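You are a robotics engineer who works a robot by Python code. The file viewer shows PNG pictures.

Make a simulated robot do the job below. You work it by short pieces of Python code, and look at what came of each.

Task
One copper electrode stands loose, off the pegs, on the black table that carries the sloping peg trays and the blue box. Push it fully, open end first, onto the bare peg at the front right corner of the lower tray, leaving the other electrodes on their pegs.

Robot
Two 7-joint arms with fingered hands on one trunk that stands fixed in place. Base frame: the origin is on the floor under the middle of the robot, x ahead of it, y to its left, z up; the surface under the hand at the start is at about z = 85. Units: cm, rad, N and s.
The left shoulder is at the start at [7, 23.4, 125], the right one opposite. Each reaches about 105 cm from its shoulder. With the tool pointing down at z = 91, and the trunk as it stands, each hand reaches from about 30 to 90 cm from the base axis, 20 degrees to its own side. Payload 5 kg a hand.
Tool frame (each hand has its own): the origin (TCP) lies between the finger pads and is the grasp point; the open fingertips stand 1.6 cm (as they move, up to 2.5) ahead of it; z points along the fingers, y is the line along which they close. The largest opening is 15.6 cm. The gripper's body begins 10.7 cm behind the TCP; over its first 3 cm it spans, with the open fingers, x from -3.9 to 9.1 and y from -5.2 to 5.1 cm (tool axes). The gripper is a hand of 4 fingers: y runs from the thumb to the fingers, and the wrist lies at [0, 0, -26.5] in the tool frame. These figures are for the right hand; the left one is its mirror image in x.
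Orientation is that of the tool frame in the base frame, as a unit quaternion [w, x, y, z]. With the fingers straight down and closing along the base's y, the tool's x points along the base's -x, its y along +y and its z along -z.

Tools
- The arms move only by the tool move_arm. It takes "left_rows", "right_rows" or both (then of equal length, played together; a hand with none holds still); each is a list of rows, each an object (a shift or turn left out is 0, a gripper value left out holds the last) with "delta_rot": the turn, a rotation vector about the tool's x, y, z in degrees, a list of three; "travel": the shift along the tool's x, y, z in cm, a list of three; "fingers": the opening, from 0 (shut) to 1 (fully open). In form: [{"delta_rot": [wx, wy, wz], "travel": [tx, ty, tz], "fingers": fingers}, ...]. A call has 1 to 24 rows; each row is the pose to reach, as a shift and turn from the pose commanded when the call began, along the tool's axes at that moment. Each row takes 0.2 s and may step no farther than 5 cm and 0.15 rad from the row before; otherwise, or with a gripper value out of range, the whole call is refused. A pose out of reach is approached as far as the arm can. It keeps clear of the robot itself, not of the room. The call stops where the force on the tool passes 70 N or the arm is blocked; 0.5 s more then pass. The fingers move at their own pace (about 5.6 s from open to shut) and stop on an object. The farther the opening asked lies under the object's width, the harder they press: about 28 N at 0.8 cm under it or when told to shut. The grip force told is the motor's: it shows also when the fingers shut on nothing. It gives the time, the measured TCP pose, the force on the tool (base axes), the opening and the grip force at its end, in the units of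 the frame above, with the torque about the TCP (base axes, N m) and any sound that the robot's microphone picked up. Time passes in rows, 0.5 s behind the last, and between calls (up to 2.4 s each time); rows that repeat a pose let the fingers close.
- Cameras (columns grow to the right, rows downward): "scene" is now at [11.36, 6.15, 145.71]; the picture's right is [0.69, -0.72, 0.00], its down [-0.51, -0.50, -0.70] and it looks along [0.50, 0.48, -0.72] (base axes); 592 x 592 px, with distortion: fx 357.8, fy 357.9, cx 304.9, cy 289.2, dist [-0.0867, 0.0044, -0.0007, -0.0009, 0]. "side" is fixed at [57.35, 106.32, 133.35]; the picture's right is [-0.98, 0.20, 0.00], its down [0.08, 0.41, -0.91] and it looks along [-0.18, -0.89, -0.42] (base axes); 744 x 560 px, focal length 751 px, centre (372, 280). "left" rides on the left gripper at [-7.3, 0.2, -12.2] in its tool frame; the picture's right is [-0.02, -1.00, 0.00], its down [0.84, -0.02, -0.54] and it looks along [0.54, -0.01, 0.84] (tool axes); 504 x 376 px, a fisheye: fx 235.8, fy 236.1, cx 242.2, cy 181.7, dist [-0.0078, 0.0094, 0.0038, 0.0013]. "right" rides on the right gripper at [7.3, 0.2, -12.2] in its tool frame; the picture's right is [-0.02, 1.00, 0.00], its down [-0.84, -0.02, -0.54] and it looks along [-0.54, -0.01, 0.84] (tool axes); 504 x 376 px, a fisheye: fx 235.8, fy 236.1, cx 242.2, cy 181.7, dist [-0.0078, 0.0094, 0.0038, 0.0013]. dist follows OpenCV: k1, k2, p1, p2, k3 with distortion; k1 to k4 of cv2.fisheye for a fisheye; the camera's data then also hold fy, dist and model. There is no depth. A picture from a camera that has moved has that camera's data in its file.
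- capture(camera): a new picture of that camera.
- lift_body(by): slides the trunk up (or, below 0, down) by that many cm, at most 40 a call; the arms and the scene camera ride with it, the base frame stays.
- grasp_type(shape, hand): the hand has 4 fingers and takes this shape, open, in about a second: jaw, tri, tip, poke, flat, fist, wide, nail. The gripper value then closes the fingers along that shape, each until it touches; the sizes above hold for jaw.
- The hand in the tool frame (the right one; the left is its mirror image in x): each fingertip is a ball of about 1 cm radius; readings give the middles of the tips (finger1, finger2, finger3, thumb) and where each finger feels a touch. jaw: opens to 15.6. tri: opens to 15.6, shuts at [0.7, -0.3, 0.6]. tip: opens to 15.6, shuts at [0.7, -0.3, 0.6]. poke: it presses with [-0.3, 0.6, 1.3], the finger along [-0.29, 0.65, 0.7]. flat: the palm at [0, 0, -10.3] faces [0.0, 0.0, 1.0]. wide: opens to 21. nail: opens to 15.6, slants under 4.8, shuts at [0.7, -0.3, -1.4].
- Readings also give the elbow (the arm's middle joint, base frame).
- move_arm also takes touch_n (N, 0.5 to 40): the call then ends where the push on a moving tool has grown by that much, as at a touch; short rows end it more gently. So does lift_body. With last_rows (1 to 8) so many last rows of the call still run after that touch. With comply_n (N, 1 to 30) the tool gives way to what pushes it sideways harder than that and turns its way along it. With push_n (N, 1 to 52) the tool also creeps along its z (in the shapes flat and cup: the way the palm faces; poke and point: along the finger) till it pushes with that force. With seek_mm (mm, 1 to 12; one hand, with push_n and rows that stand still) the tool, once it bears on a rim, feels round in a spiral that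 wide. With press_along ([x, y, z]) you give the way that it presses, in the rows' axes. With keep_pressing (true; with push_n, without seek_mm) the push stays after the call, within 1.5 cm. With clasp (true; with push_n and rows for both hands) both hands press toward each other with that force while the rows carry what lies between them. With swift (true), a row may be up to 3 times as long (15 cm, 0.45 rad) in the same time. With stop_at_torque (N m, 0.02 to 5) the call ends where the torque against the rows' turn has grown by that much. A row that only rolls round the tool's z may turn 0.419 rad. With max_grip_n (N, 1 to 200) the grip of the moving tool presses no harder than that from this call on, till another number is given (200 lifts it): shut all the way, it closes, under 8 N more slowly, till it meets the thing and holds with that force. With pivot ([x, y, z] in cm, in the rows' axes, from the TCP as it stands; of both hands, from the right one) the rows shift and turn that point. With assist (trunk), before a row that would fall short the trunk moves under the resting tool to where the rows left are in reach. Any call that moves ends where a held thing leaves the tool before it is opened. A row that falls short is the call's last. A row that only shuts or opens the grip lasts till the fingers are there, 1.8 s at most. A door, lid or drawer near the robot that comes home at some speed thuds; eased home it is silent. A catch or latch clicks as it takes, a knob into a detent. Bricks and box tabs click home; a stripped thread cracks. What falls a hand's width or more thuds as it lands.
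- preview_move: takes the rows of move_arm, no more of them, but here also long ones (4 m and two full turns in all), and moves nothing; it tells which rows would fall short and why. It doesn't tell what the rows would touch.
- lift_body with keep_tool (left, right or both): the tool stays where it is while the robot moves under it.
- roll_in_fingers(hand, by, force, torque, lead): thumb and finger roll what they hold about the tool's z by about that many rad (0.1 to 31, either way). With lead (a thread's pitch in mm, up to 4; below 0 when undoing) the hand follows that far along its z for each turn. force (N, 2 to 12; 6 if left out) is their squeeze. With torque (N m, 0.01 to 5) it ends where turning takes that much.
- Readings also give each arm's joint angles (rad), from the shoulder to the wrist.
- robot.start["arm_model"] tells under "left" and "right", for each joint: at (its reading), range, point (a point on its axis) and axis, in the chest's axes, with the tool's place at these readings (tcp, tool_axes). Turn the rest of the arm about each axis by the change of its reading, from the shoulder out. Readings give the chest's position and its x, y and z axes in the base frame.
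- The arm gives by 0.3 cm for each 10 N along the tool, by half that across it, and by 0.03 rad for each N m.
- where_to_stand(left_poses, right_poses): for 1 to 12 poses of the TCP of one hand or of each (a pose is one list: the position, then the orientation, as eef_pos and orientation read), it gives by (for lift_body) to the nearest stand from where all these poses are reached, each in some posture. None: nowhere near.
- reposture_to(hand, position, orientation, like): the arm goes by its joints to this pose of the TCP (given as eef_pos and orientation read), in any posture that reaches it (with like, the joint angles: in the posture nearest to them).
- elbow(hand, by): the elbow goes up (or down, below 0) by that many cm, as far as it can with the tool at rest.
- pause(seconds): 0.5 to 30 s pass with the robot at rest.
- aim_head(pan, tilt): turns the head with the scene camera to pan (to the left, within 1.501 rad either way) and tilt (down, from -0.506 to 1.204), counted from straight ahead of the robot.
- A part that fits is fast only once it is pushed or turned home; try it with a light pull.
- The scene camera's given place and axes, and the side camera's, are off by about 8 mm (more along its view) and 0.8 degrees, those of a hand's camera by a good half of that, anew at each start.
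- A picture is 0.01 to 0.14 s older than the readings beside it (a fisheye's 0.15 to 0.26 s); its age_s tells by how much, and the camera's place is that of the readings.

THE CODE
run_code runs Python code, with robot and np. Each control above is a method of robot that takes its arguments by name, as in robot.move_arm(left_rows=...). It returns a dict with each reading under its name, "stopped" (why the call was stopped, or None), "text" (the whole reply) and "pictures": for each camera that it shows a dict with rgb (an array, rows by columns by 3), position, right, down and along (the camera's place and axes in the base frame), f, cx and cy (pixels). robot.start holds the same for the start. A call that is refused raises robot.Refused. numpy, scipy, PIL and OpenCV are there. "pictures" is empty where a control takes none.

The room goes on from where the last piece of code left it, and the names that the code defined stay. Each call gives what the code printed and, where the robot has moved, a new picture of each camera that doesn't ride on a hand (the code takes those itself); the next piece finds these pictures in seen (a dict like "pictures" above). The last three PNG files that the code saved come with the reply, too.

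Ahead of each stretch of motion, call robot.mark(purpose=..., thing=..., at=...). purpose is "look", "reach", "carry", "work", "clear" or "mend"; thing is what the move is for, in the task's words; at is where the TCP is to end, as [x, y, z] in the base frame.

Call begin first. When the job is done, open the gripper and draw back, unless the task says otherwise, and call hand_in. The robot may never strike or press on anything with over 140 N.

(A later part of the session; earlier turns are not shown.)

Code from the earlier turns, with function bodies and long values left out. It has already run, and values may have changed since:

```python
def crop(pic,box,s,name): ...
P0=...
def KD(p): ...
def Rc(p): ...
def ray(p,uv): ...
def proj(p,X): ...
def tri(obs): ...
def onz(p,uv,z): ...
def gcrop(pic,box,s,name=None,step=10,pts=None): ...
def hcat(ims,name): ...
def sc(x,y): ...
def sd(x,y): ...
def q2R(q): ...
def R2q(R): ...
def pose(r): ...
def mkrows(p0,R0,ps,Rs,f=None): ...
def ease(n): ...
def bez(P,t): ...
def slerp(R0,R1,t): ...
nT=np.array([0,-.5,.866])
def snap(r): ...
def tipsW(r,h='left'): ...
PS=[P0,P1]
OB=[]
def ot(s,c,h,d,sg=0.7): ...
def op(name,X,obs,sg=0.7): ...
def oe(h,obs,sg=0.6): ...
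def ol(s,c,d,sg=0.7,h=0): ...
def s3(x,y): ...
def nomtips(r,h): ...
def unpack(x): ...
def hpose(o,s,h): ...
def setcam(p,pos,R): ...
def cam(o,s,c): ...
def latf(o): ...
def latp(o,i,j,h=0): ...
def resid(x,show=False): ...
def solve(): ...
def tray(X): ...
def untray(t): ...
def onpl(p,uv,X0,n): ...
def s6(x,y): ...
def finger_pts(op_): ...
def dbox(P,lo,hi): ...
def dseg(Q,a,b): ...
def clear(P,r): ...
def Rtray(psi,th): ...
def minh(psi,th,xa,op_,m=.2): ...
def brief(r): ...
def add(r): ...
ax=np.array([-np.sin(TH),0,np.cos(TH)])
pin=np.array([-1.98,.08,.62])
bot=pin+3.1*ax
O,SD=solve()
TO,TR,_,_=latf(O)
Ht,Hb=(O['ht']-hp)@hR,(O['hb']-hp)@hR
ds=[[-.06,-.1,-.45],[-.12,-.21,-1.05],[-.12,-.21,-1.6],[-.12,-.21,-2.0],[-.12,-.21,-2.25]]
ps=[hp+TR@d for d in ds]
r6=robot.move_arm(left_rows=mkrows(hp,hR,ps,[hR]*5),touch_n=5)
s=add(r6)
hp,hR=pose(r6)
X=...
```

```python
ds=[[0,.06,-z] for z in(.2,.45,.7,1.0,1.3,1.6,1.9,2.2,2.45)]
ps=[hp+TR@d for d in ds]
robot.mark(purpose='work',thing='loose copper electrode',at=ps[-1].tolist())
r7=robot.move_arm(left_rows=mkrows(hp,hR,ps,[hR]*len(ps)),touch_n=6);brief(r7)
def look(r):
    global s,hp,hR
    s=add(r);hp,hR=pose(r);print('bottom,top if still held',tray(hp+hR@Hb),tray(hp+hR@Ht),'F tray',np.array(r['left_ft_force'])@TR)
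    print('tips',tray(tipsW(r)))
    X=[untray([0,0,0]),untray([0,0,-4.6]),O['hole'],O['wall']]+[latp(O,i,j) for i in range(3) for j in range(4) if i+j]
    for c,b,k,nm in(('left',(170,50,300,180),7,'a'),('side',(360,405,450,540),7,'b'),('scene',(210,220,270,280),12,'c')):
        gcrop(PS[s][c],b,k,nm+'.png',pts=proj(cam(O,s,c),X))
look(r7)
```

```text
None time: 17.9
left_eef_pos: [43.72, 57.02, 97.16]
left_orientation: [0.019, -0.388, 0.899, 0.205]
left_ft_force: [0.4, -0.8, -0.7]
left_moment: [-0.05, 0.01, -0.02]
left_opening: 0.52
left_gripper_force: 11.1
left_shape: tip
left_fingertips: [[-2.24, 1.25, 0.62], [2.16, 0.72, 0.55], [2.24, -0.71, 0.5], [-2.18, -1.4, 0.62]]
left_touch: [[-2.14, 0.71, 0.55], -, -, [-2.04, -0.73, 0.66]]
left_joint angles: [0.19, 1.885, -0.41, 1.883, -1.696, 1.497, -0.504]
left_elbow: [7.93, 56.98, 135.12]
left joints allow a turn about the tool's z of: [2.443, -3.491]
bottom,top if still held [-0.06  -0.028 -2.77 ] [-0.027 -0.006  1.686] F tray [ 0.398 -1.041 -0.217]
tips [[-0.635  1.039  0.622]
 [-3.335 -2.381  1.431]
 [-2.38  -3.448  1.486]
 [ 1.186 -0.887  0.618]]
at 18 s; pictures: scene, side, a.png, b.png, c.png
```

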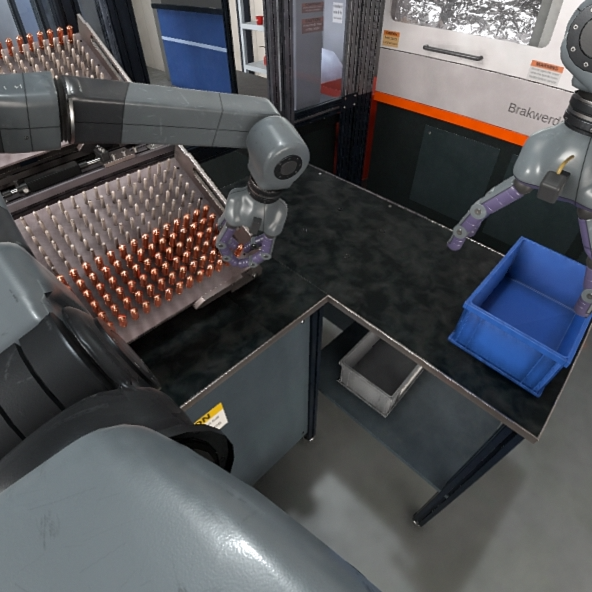

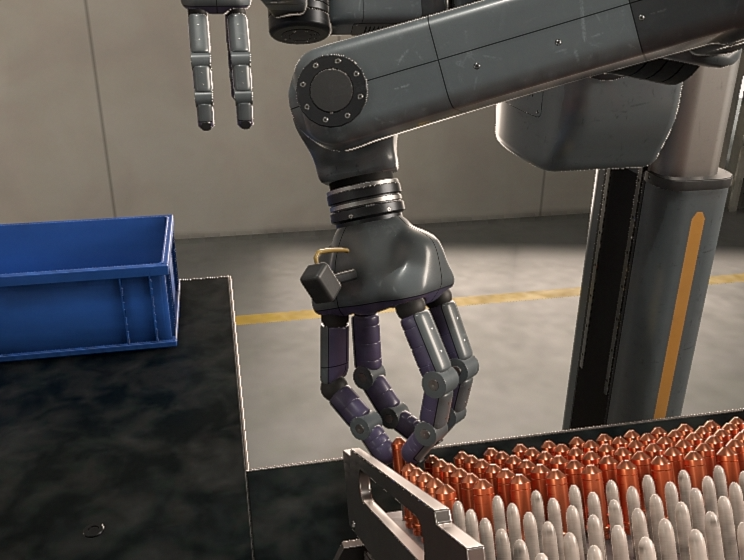

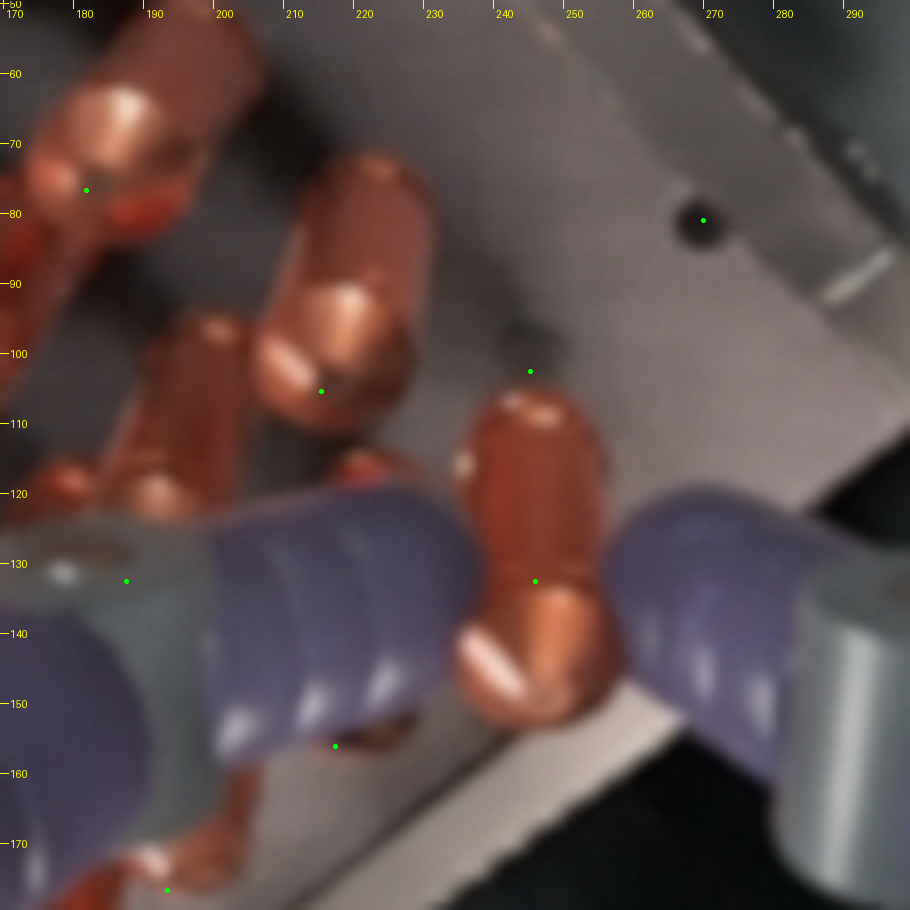

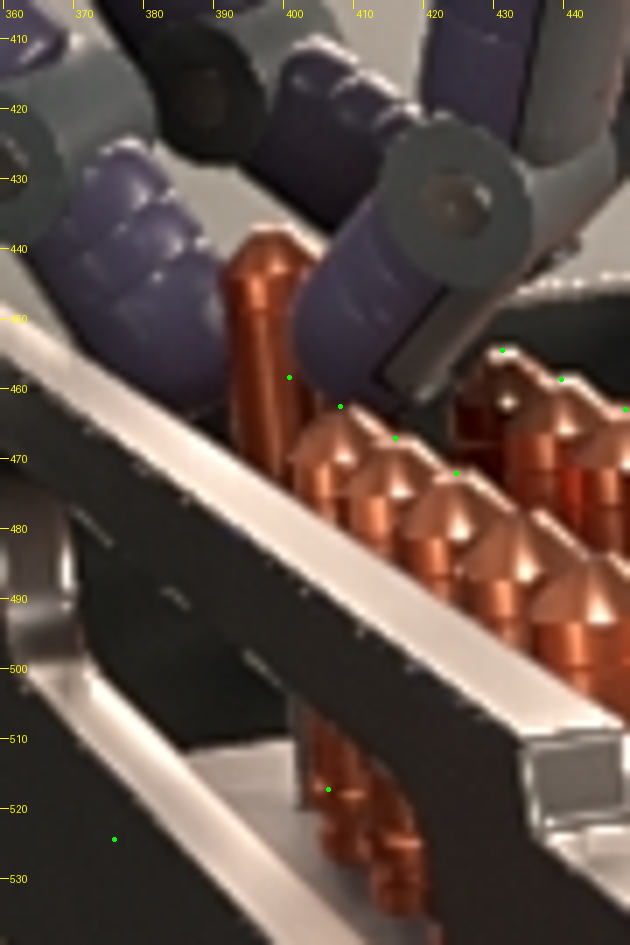

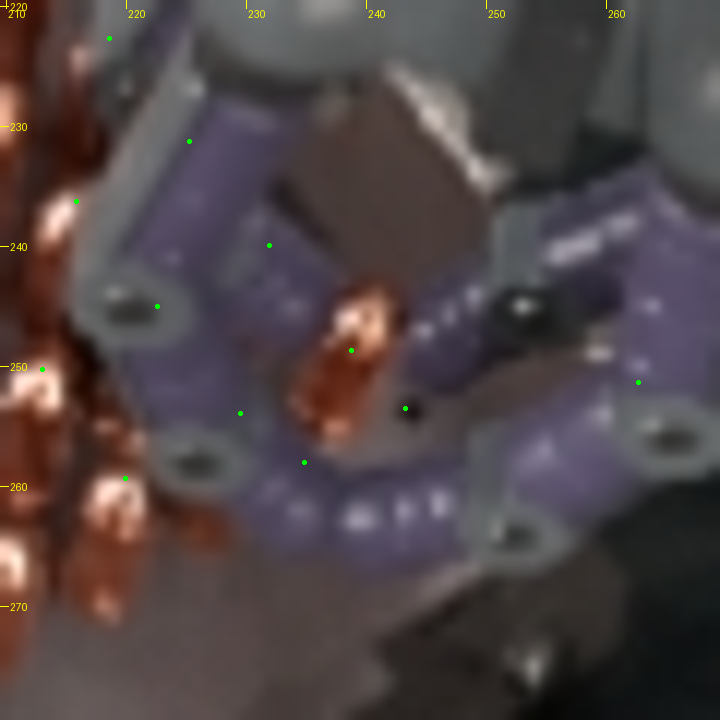

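```python
ps=[hp,hp+TR@[0,0,.15],hp+TR@[0,0,.6],hp+TR@[0,0,1.1]]
robot.mark(purpose='work',thing='loose copper electrode',at=ps[-1].tolist())
r8=robot.move_arm(left_rows=mkrows(hp,hR,ps,[hR]*len(ps),1.9/15.6));brief(r8);look(r8)
```

```text
None time: 19.9
left_eef_pos: [43.69, 56.56, 98.26]
left_orientation: [0.021, -0.388, 0.898, 0.206]
left_ft_force: [0.7, 1.0, -0.3]
left_moment: [0.03, 0.01, 0.01]
left_opening: 1.91
left_gripper_force: 0.0
left_shape: tip
left_fingertips: [[-2.22, 1.95, 0.59], [2.2, 1.94, 0.61], [2.21, -1.88, 0.59], [-2.23, -1.9, 0.56]]
left_joint angles: [0.197, 1.892, -0.398, 1.892, -1.684, 1.513, -0.503]
left_elbow: [8.11, 57.29, 135.43]
left joints allow a turn about the tool's z of: [2.443, -3.491]
bottom,top if still held [-0.082  0.129 -1.578] [-0.06   0.134  2.878] F tray [ 0.703  0.723 -0.751]
tips [[-1.17   1.669  1.854]
 [-4.259 -1.413  2.561]
 [-1.574 -4.13   2.559]
 [ 1.551 -1.055  1.858]]
at 20 s; pictures: scene, side, a.png, b.png, c.png
```

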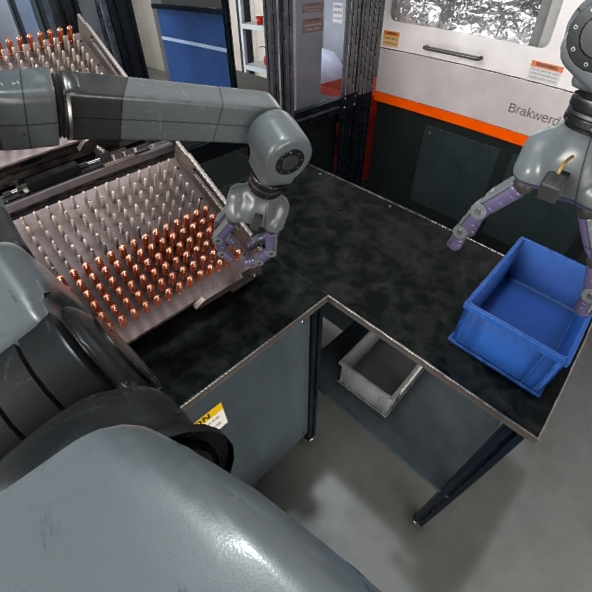

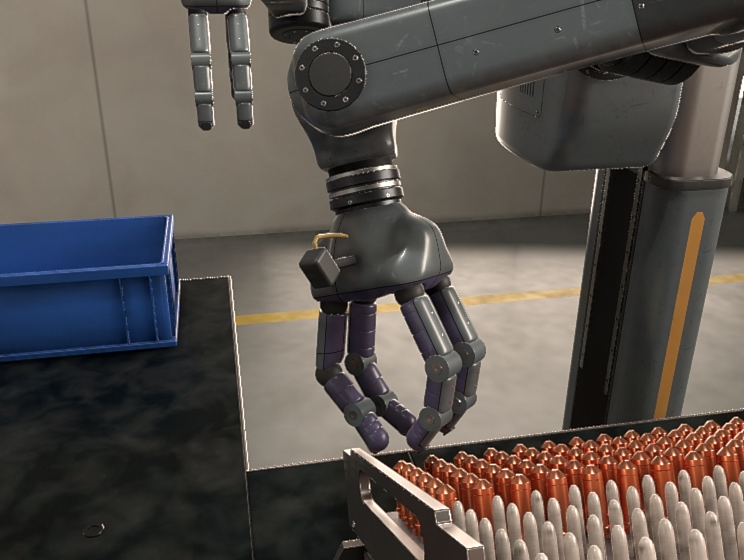

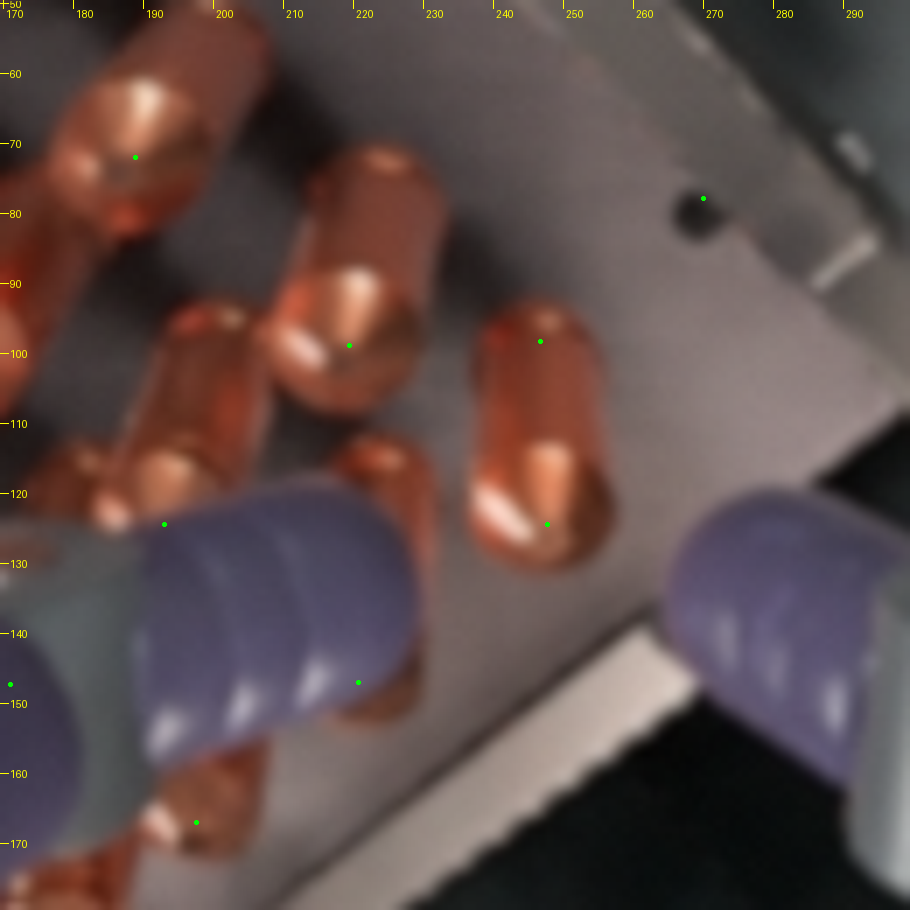

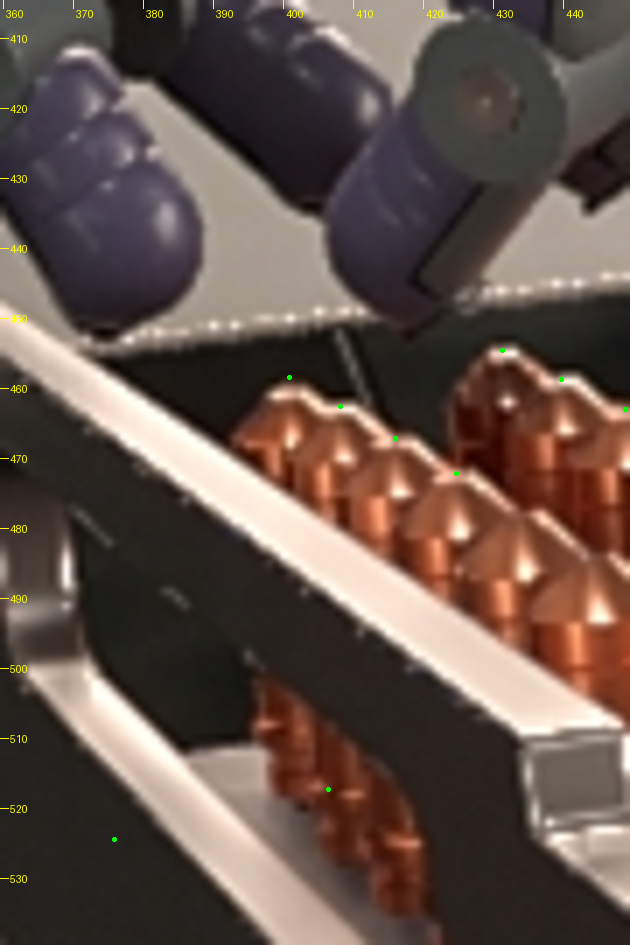

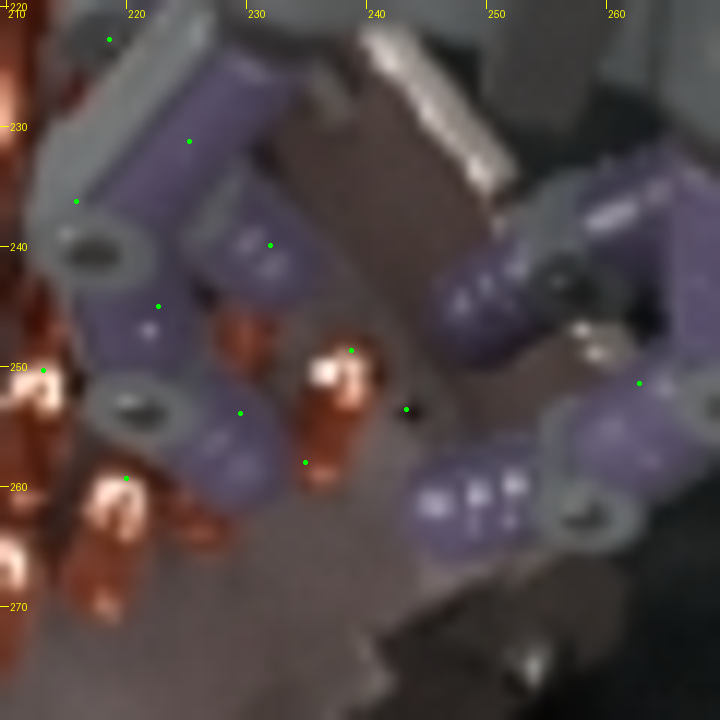

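```python
ds=[[-.07,-.08,-.1],[-.14,-.16,-.2],[-.2,-.22,-.35],[-.2,-.22,-.5]]+[[-.2,-.22,-z] for z in(.7,.9,1.1,1.25,1.4,1.55,1.7,1.8)]
ps=[hp+TR@d for d in ds]
robot.mark(purpose='work',thing='loose copper electrode',at=ps[-1].tolist())
r9=robot.move_arm(left_rows=mkrows(hp,hR,ps,[hR]*len(ps),0),touch_n=10);brief(r9);look(r9)
```

```text
stopped in row 12 (left hand): the force on the tool changed by as much as was asked; the commanded pose now lies on the row's line, as far along as the tool got time: 23.0
left_eef_pos: [43.57, 56.8, 96.97]
left_orientation: [0.024, -0.387, 0.898, 0.207]
left_ft_force: [0.2, -2.0, 2.5]
left_moment: [0.02, -0.04, -0.04]
left_opening: 0.0
left_gripper_force: 14.7
left_shape: tip
left_fingertips: [[-2.21, 0.9, 0.72], [2.2, 0.67, 0.55], [2.13, -0.5, 0.56], [-2.18, -0.41, 0.51]]
left_joint angles: [0.194, 1.89, -0.421, 1.895, -1.702, 1.482, -0.494]
left_elbow: [8.0, 57.1, 135.03]
left joints allow a turn about the tool's z of: [2.443, -3.491]
stopped in row 12 (left hand): the force on the tool changed by as much as was asked; the commanded pose now lies on the row's line, as far along as the tool got
bottom,top if still held [-0.179 -0.277 -2.808] [-0.179 -0.291  1.648] F tray [ 0.195 -0.517  3.16 ]
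tips [[-0.566  0.482  0.491]
 [-3.476 -2.73   1.355]
 [-2.605 -3.513  1.328]
 [ 0.359 -0.447  0.696]]
at 23 s; pictures: scene, side, a.png, b.png, c.png
```

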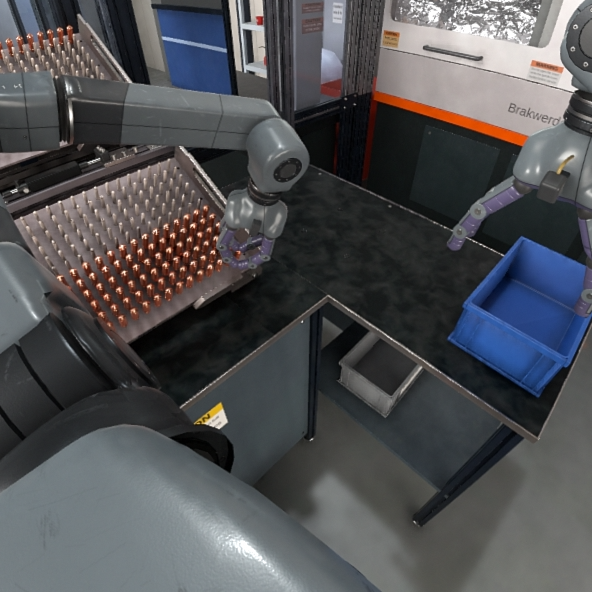

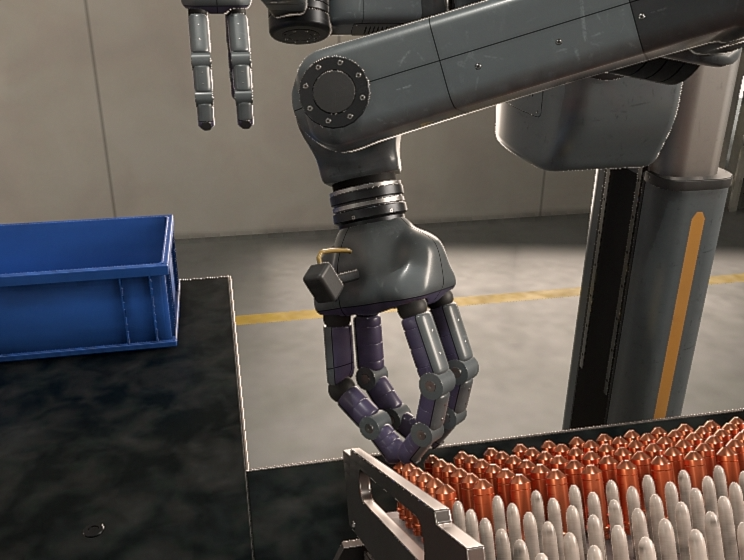

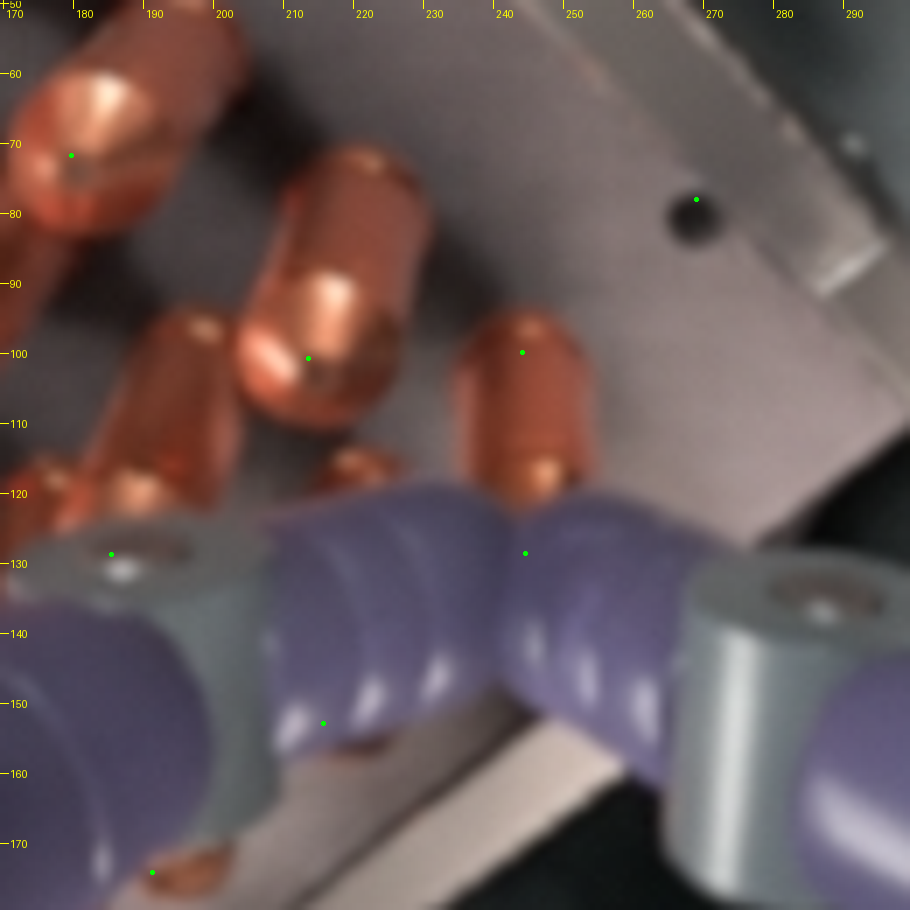

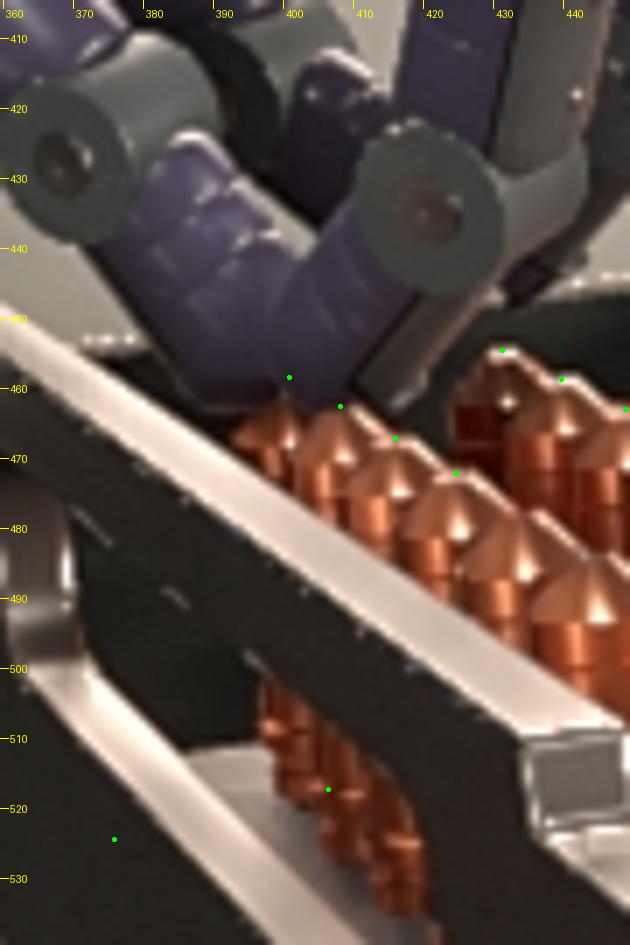

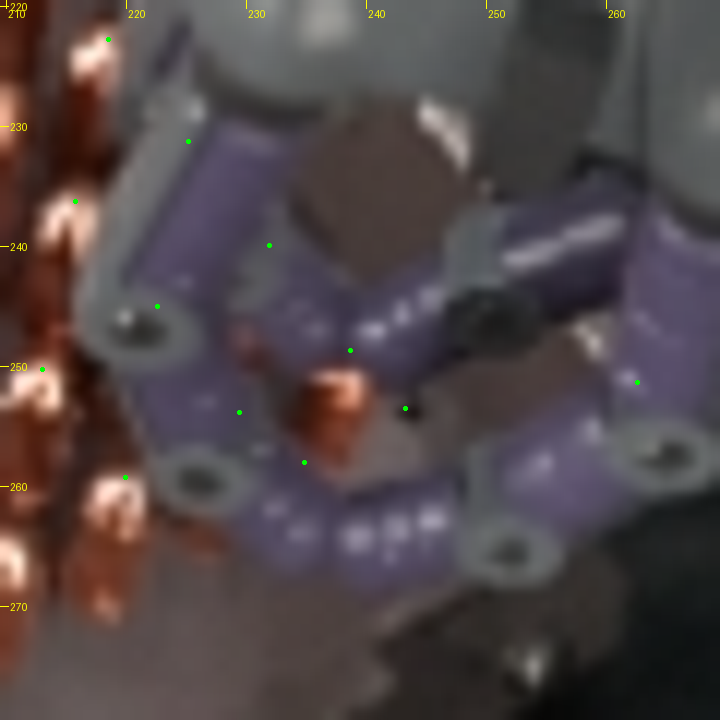

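```python
ts=ease(12)
ps=[bez([hp,hp+5*nT,hp+10*nT+[2,-1,5]],t) for t in ts]
robot.mark(purpose='clear',thing='loose copper electrode',at=ps[-1].tolist())
r10=robot.move_arm(left_rows=mkrows(hp,hR,ps,[hR]*len(ps),[0,0]+[1]*10));brief(r10)
s=add(r10)
b=(380,435,480,545)
hcat([gcrop(P0['side'],b,6),gcrop(PS[s]['side'],b,6)],'a.png')
b=(60,190,280,345)
hcat([gcrop(P0['scene'],b,3,step=50),gcrop(PS[s]['scene'],b,3,step=50)],'b.png')
gcrop(PS[s]['left'],(100,10,340,190),4,'c.png',step=50)
```

```text
None time: 25.9
left_eef_pos: [45.6, 50.97, 110.42]
left_orientation: [0.022, -0.388, 0.898, 0.207]
left_ft_force: [0.6, 0.1, 0.9]
left_moment: [0.0, 0.0, -0.04]
left_opening: 15.49
left_gripper_force: 0.1
left_shape: tip
left_fingertips: [[-2.2, 8.69, 0.66], [2.22, 8.78, 0.69], [2.17, -8.67, 0.63], [-2.25, -8.81, 0.6]]
left_joint angles: [0.066, 1.955, -0.01, 1.888, -1.539, 1.74, -0.483]
left_elbow: [9.38, 55.94, 138.12]
left joints allow a turn about the tool's z of: [2.443, -3.491]
at 26 s; pictures: scene, side, a.png, b.png, c.png
```

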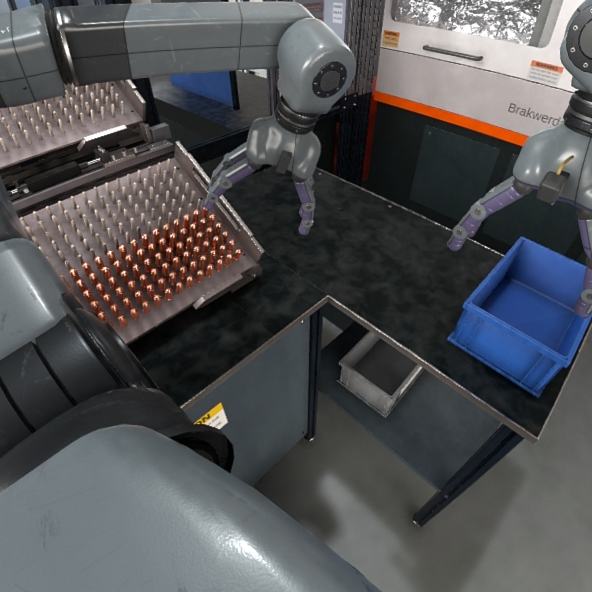

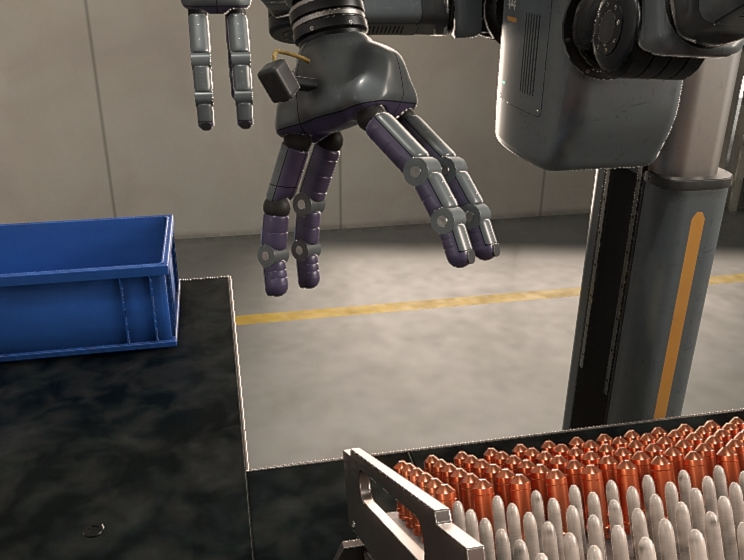

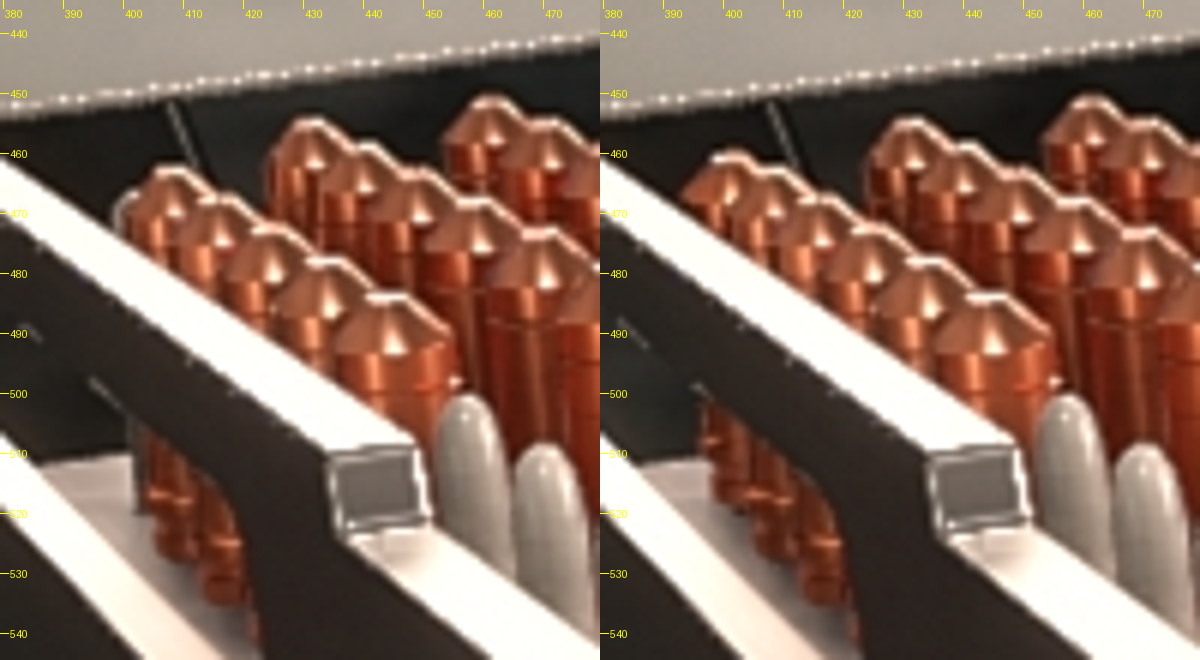

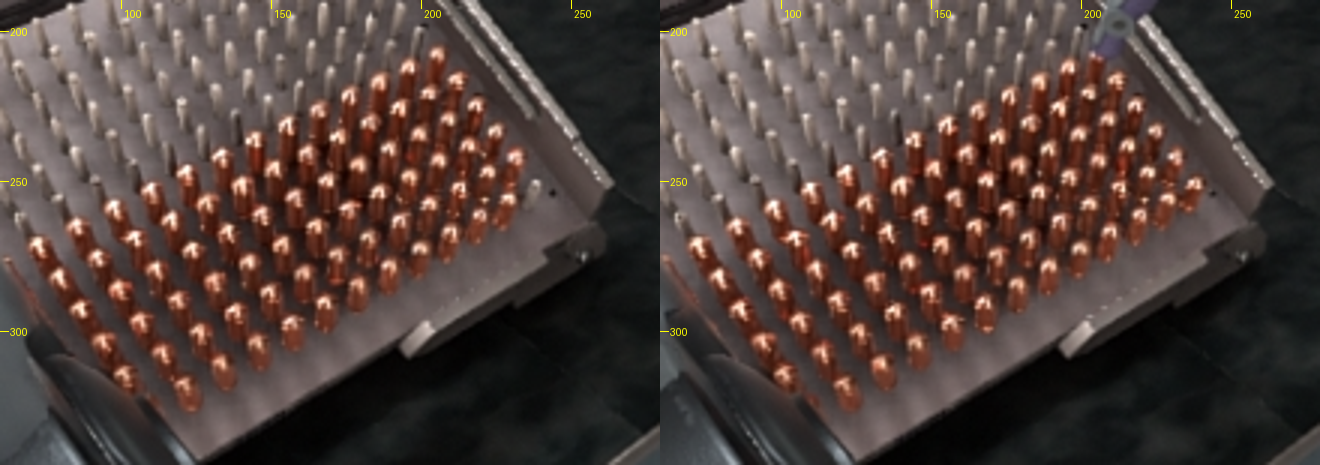

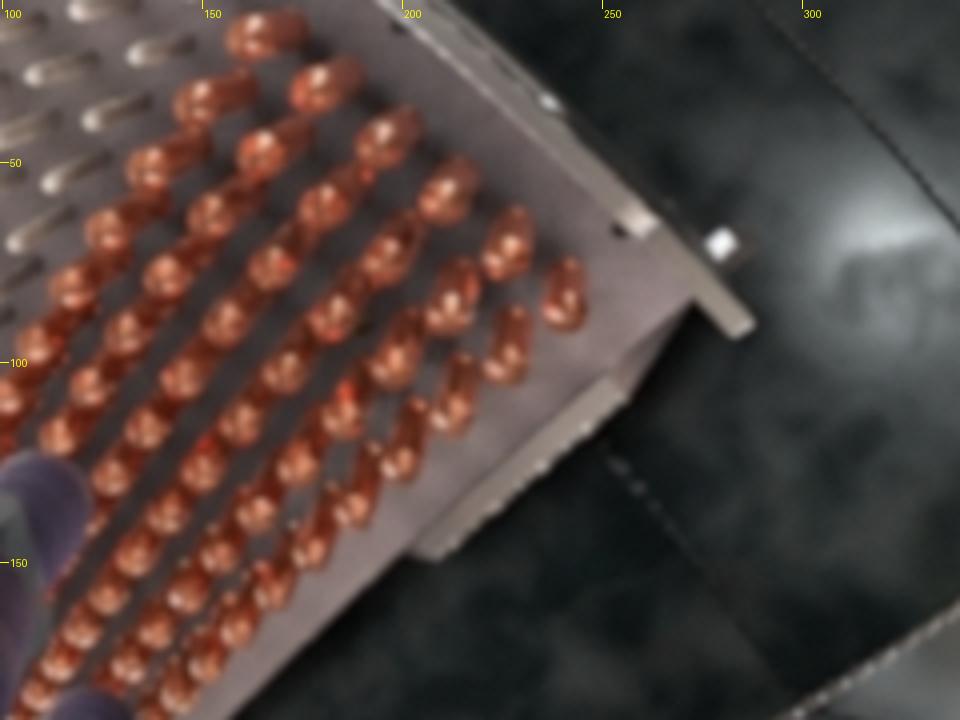

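Request:
hand_in()

```text
Handed in.
```

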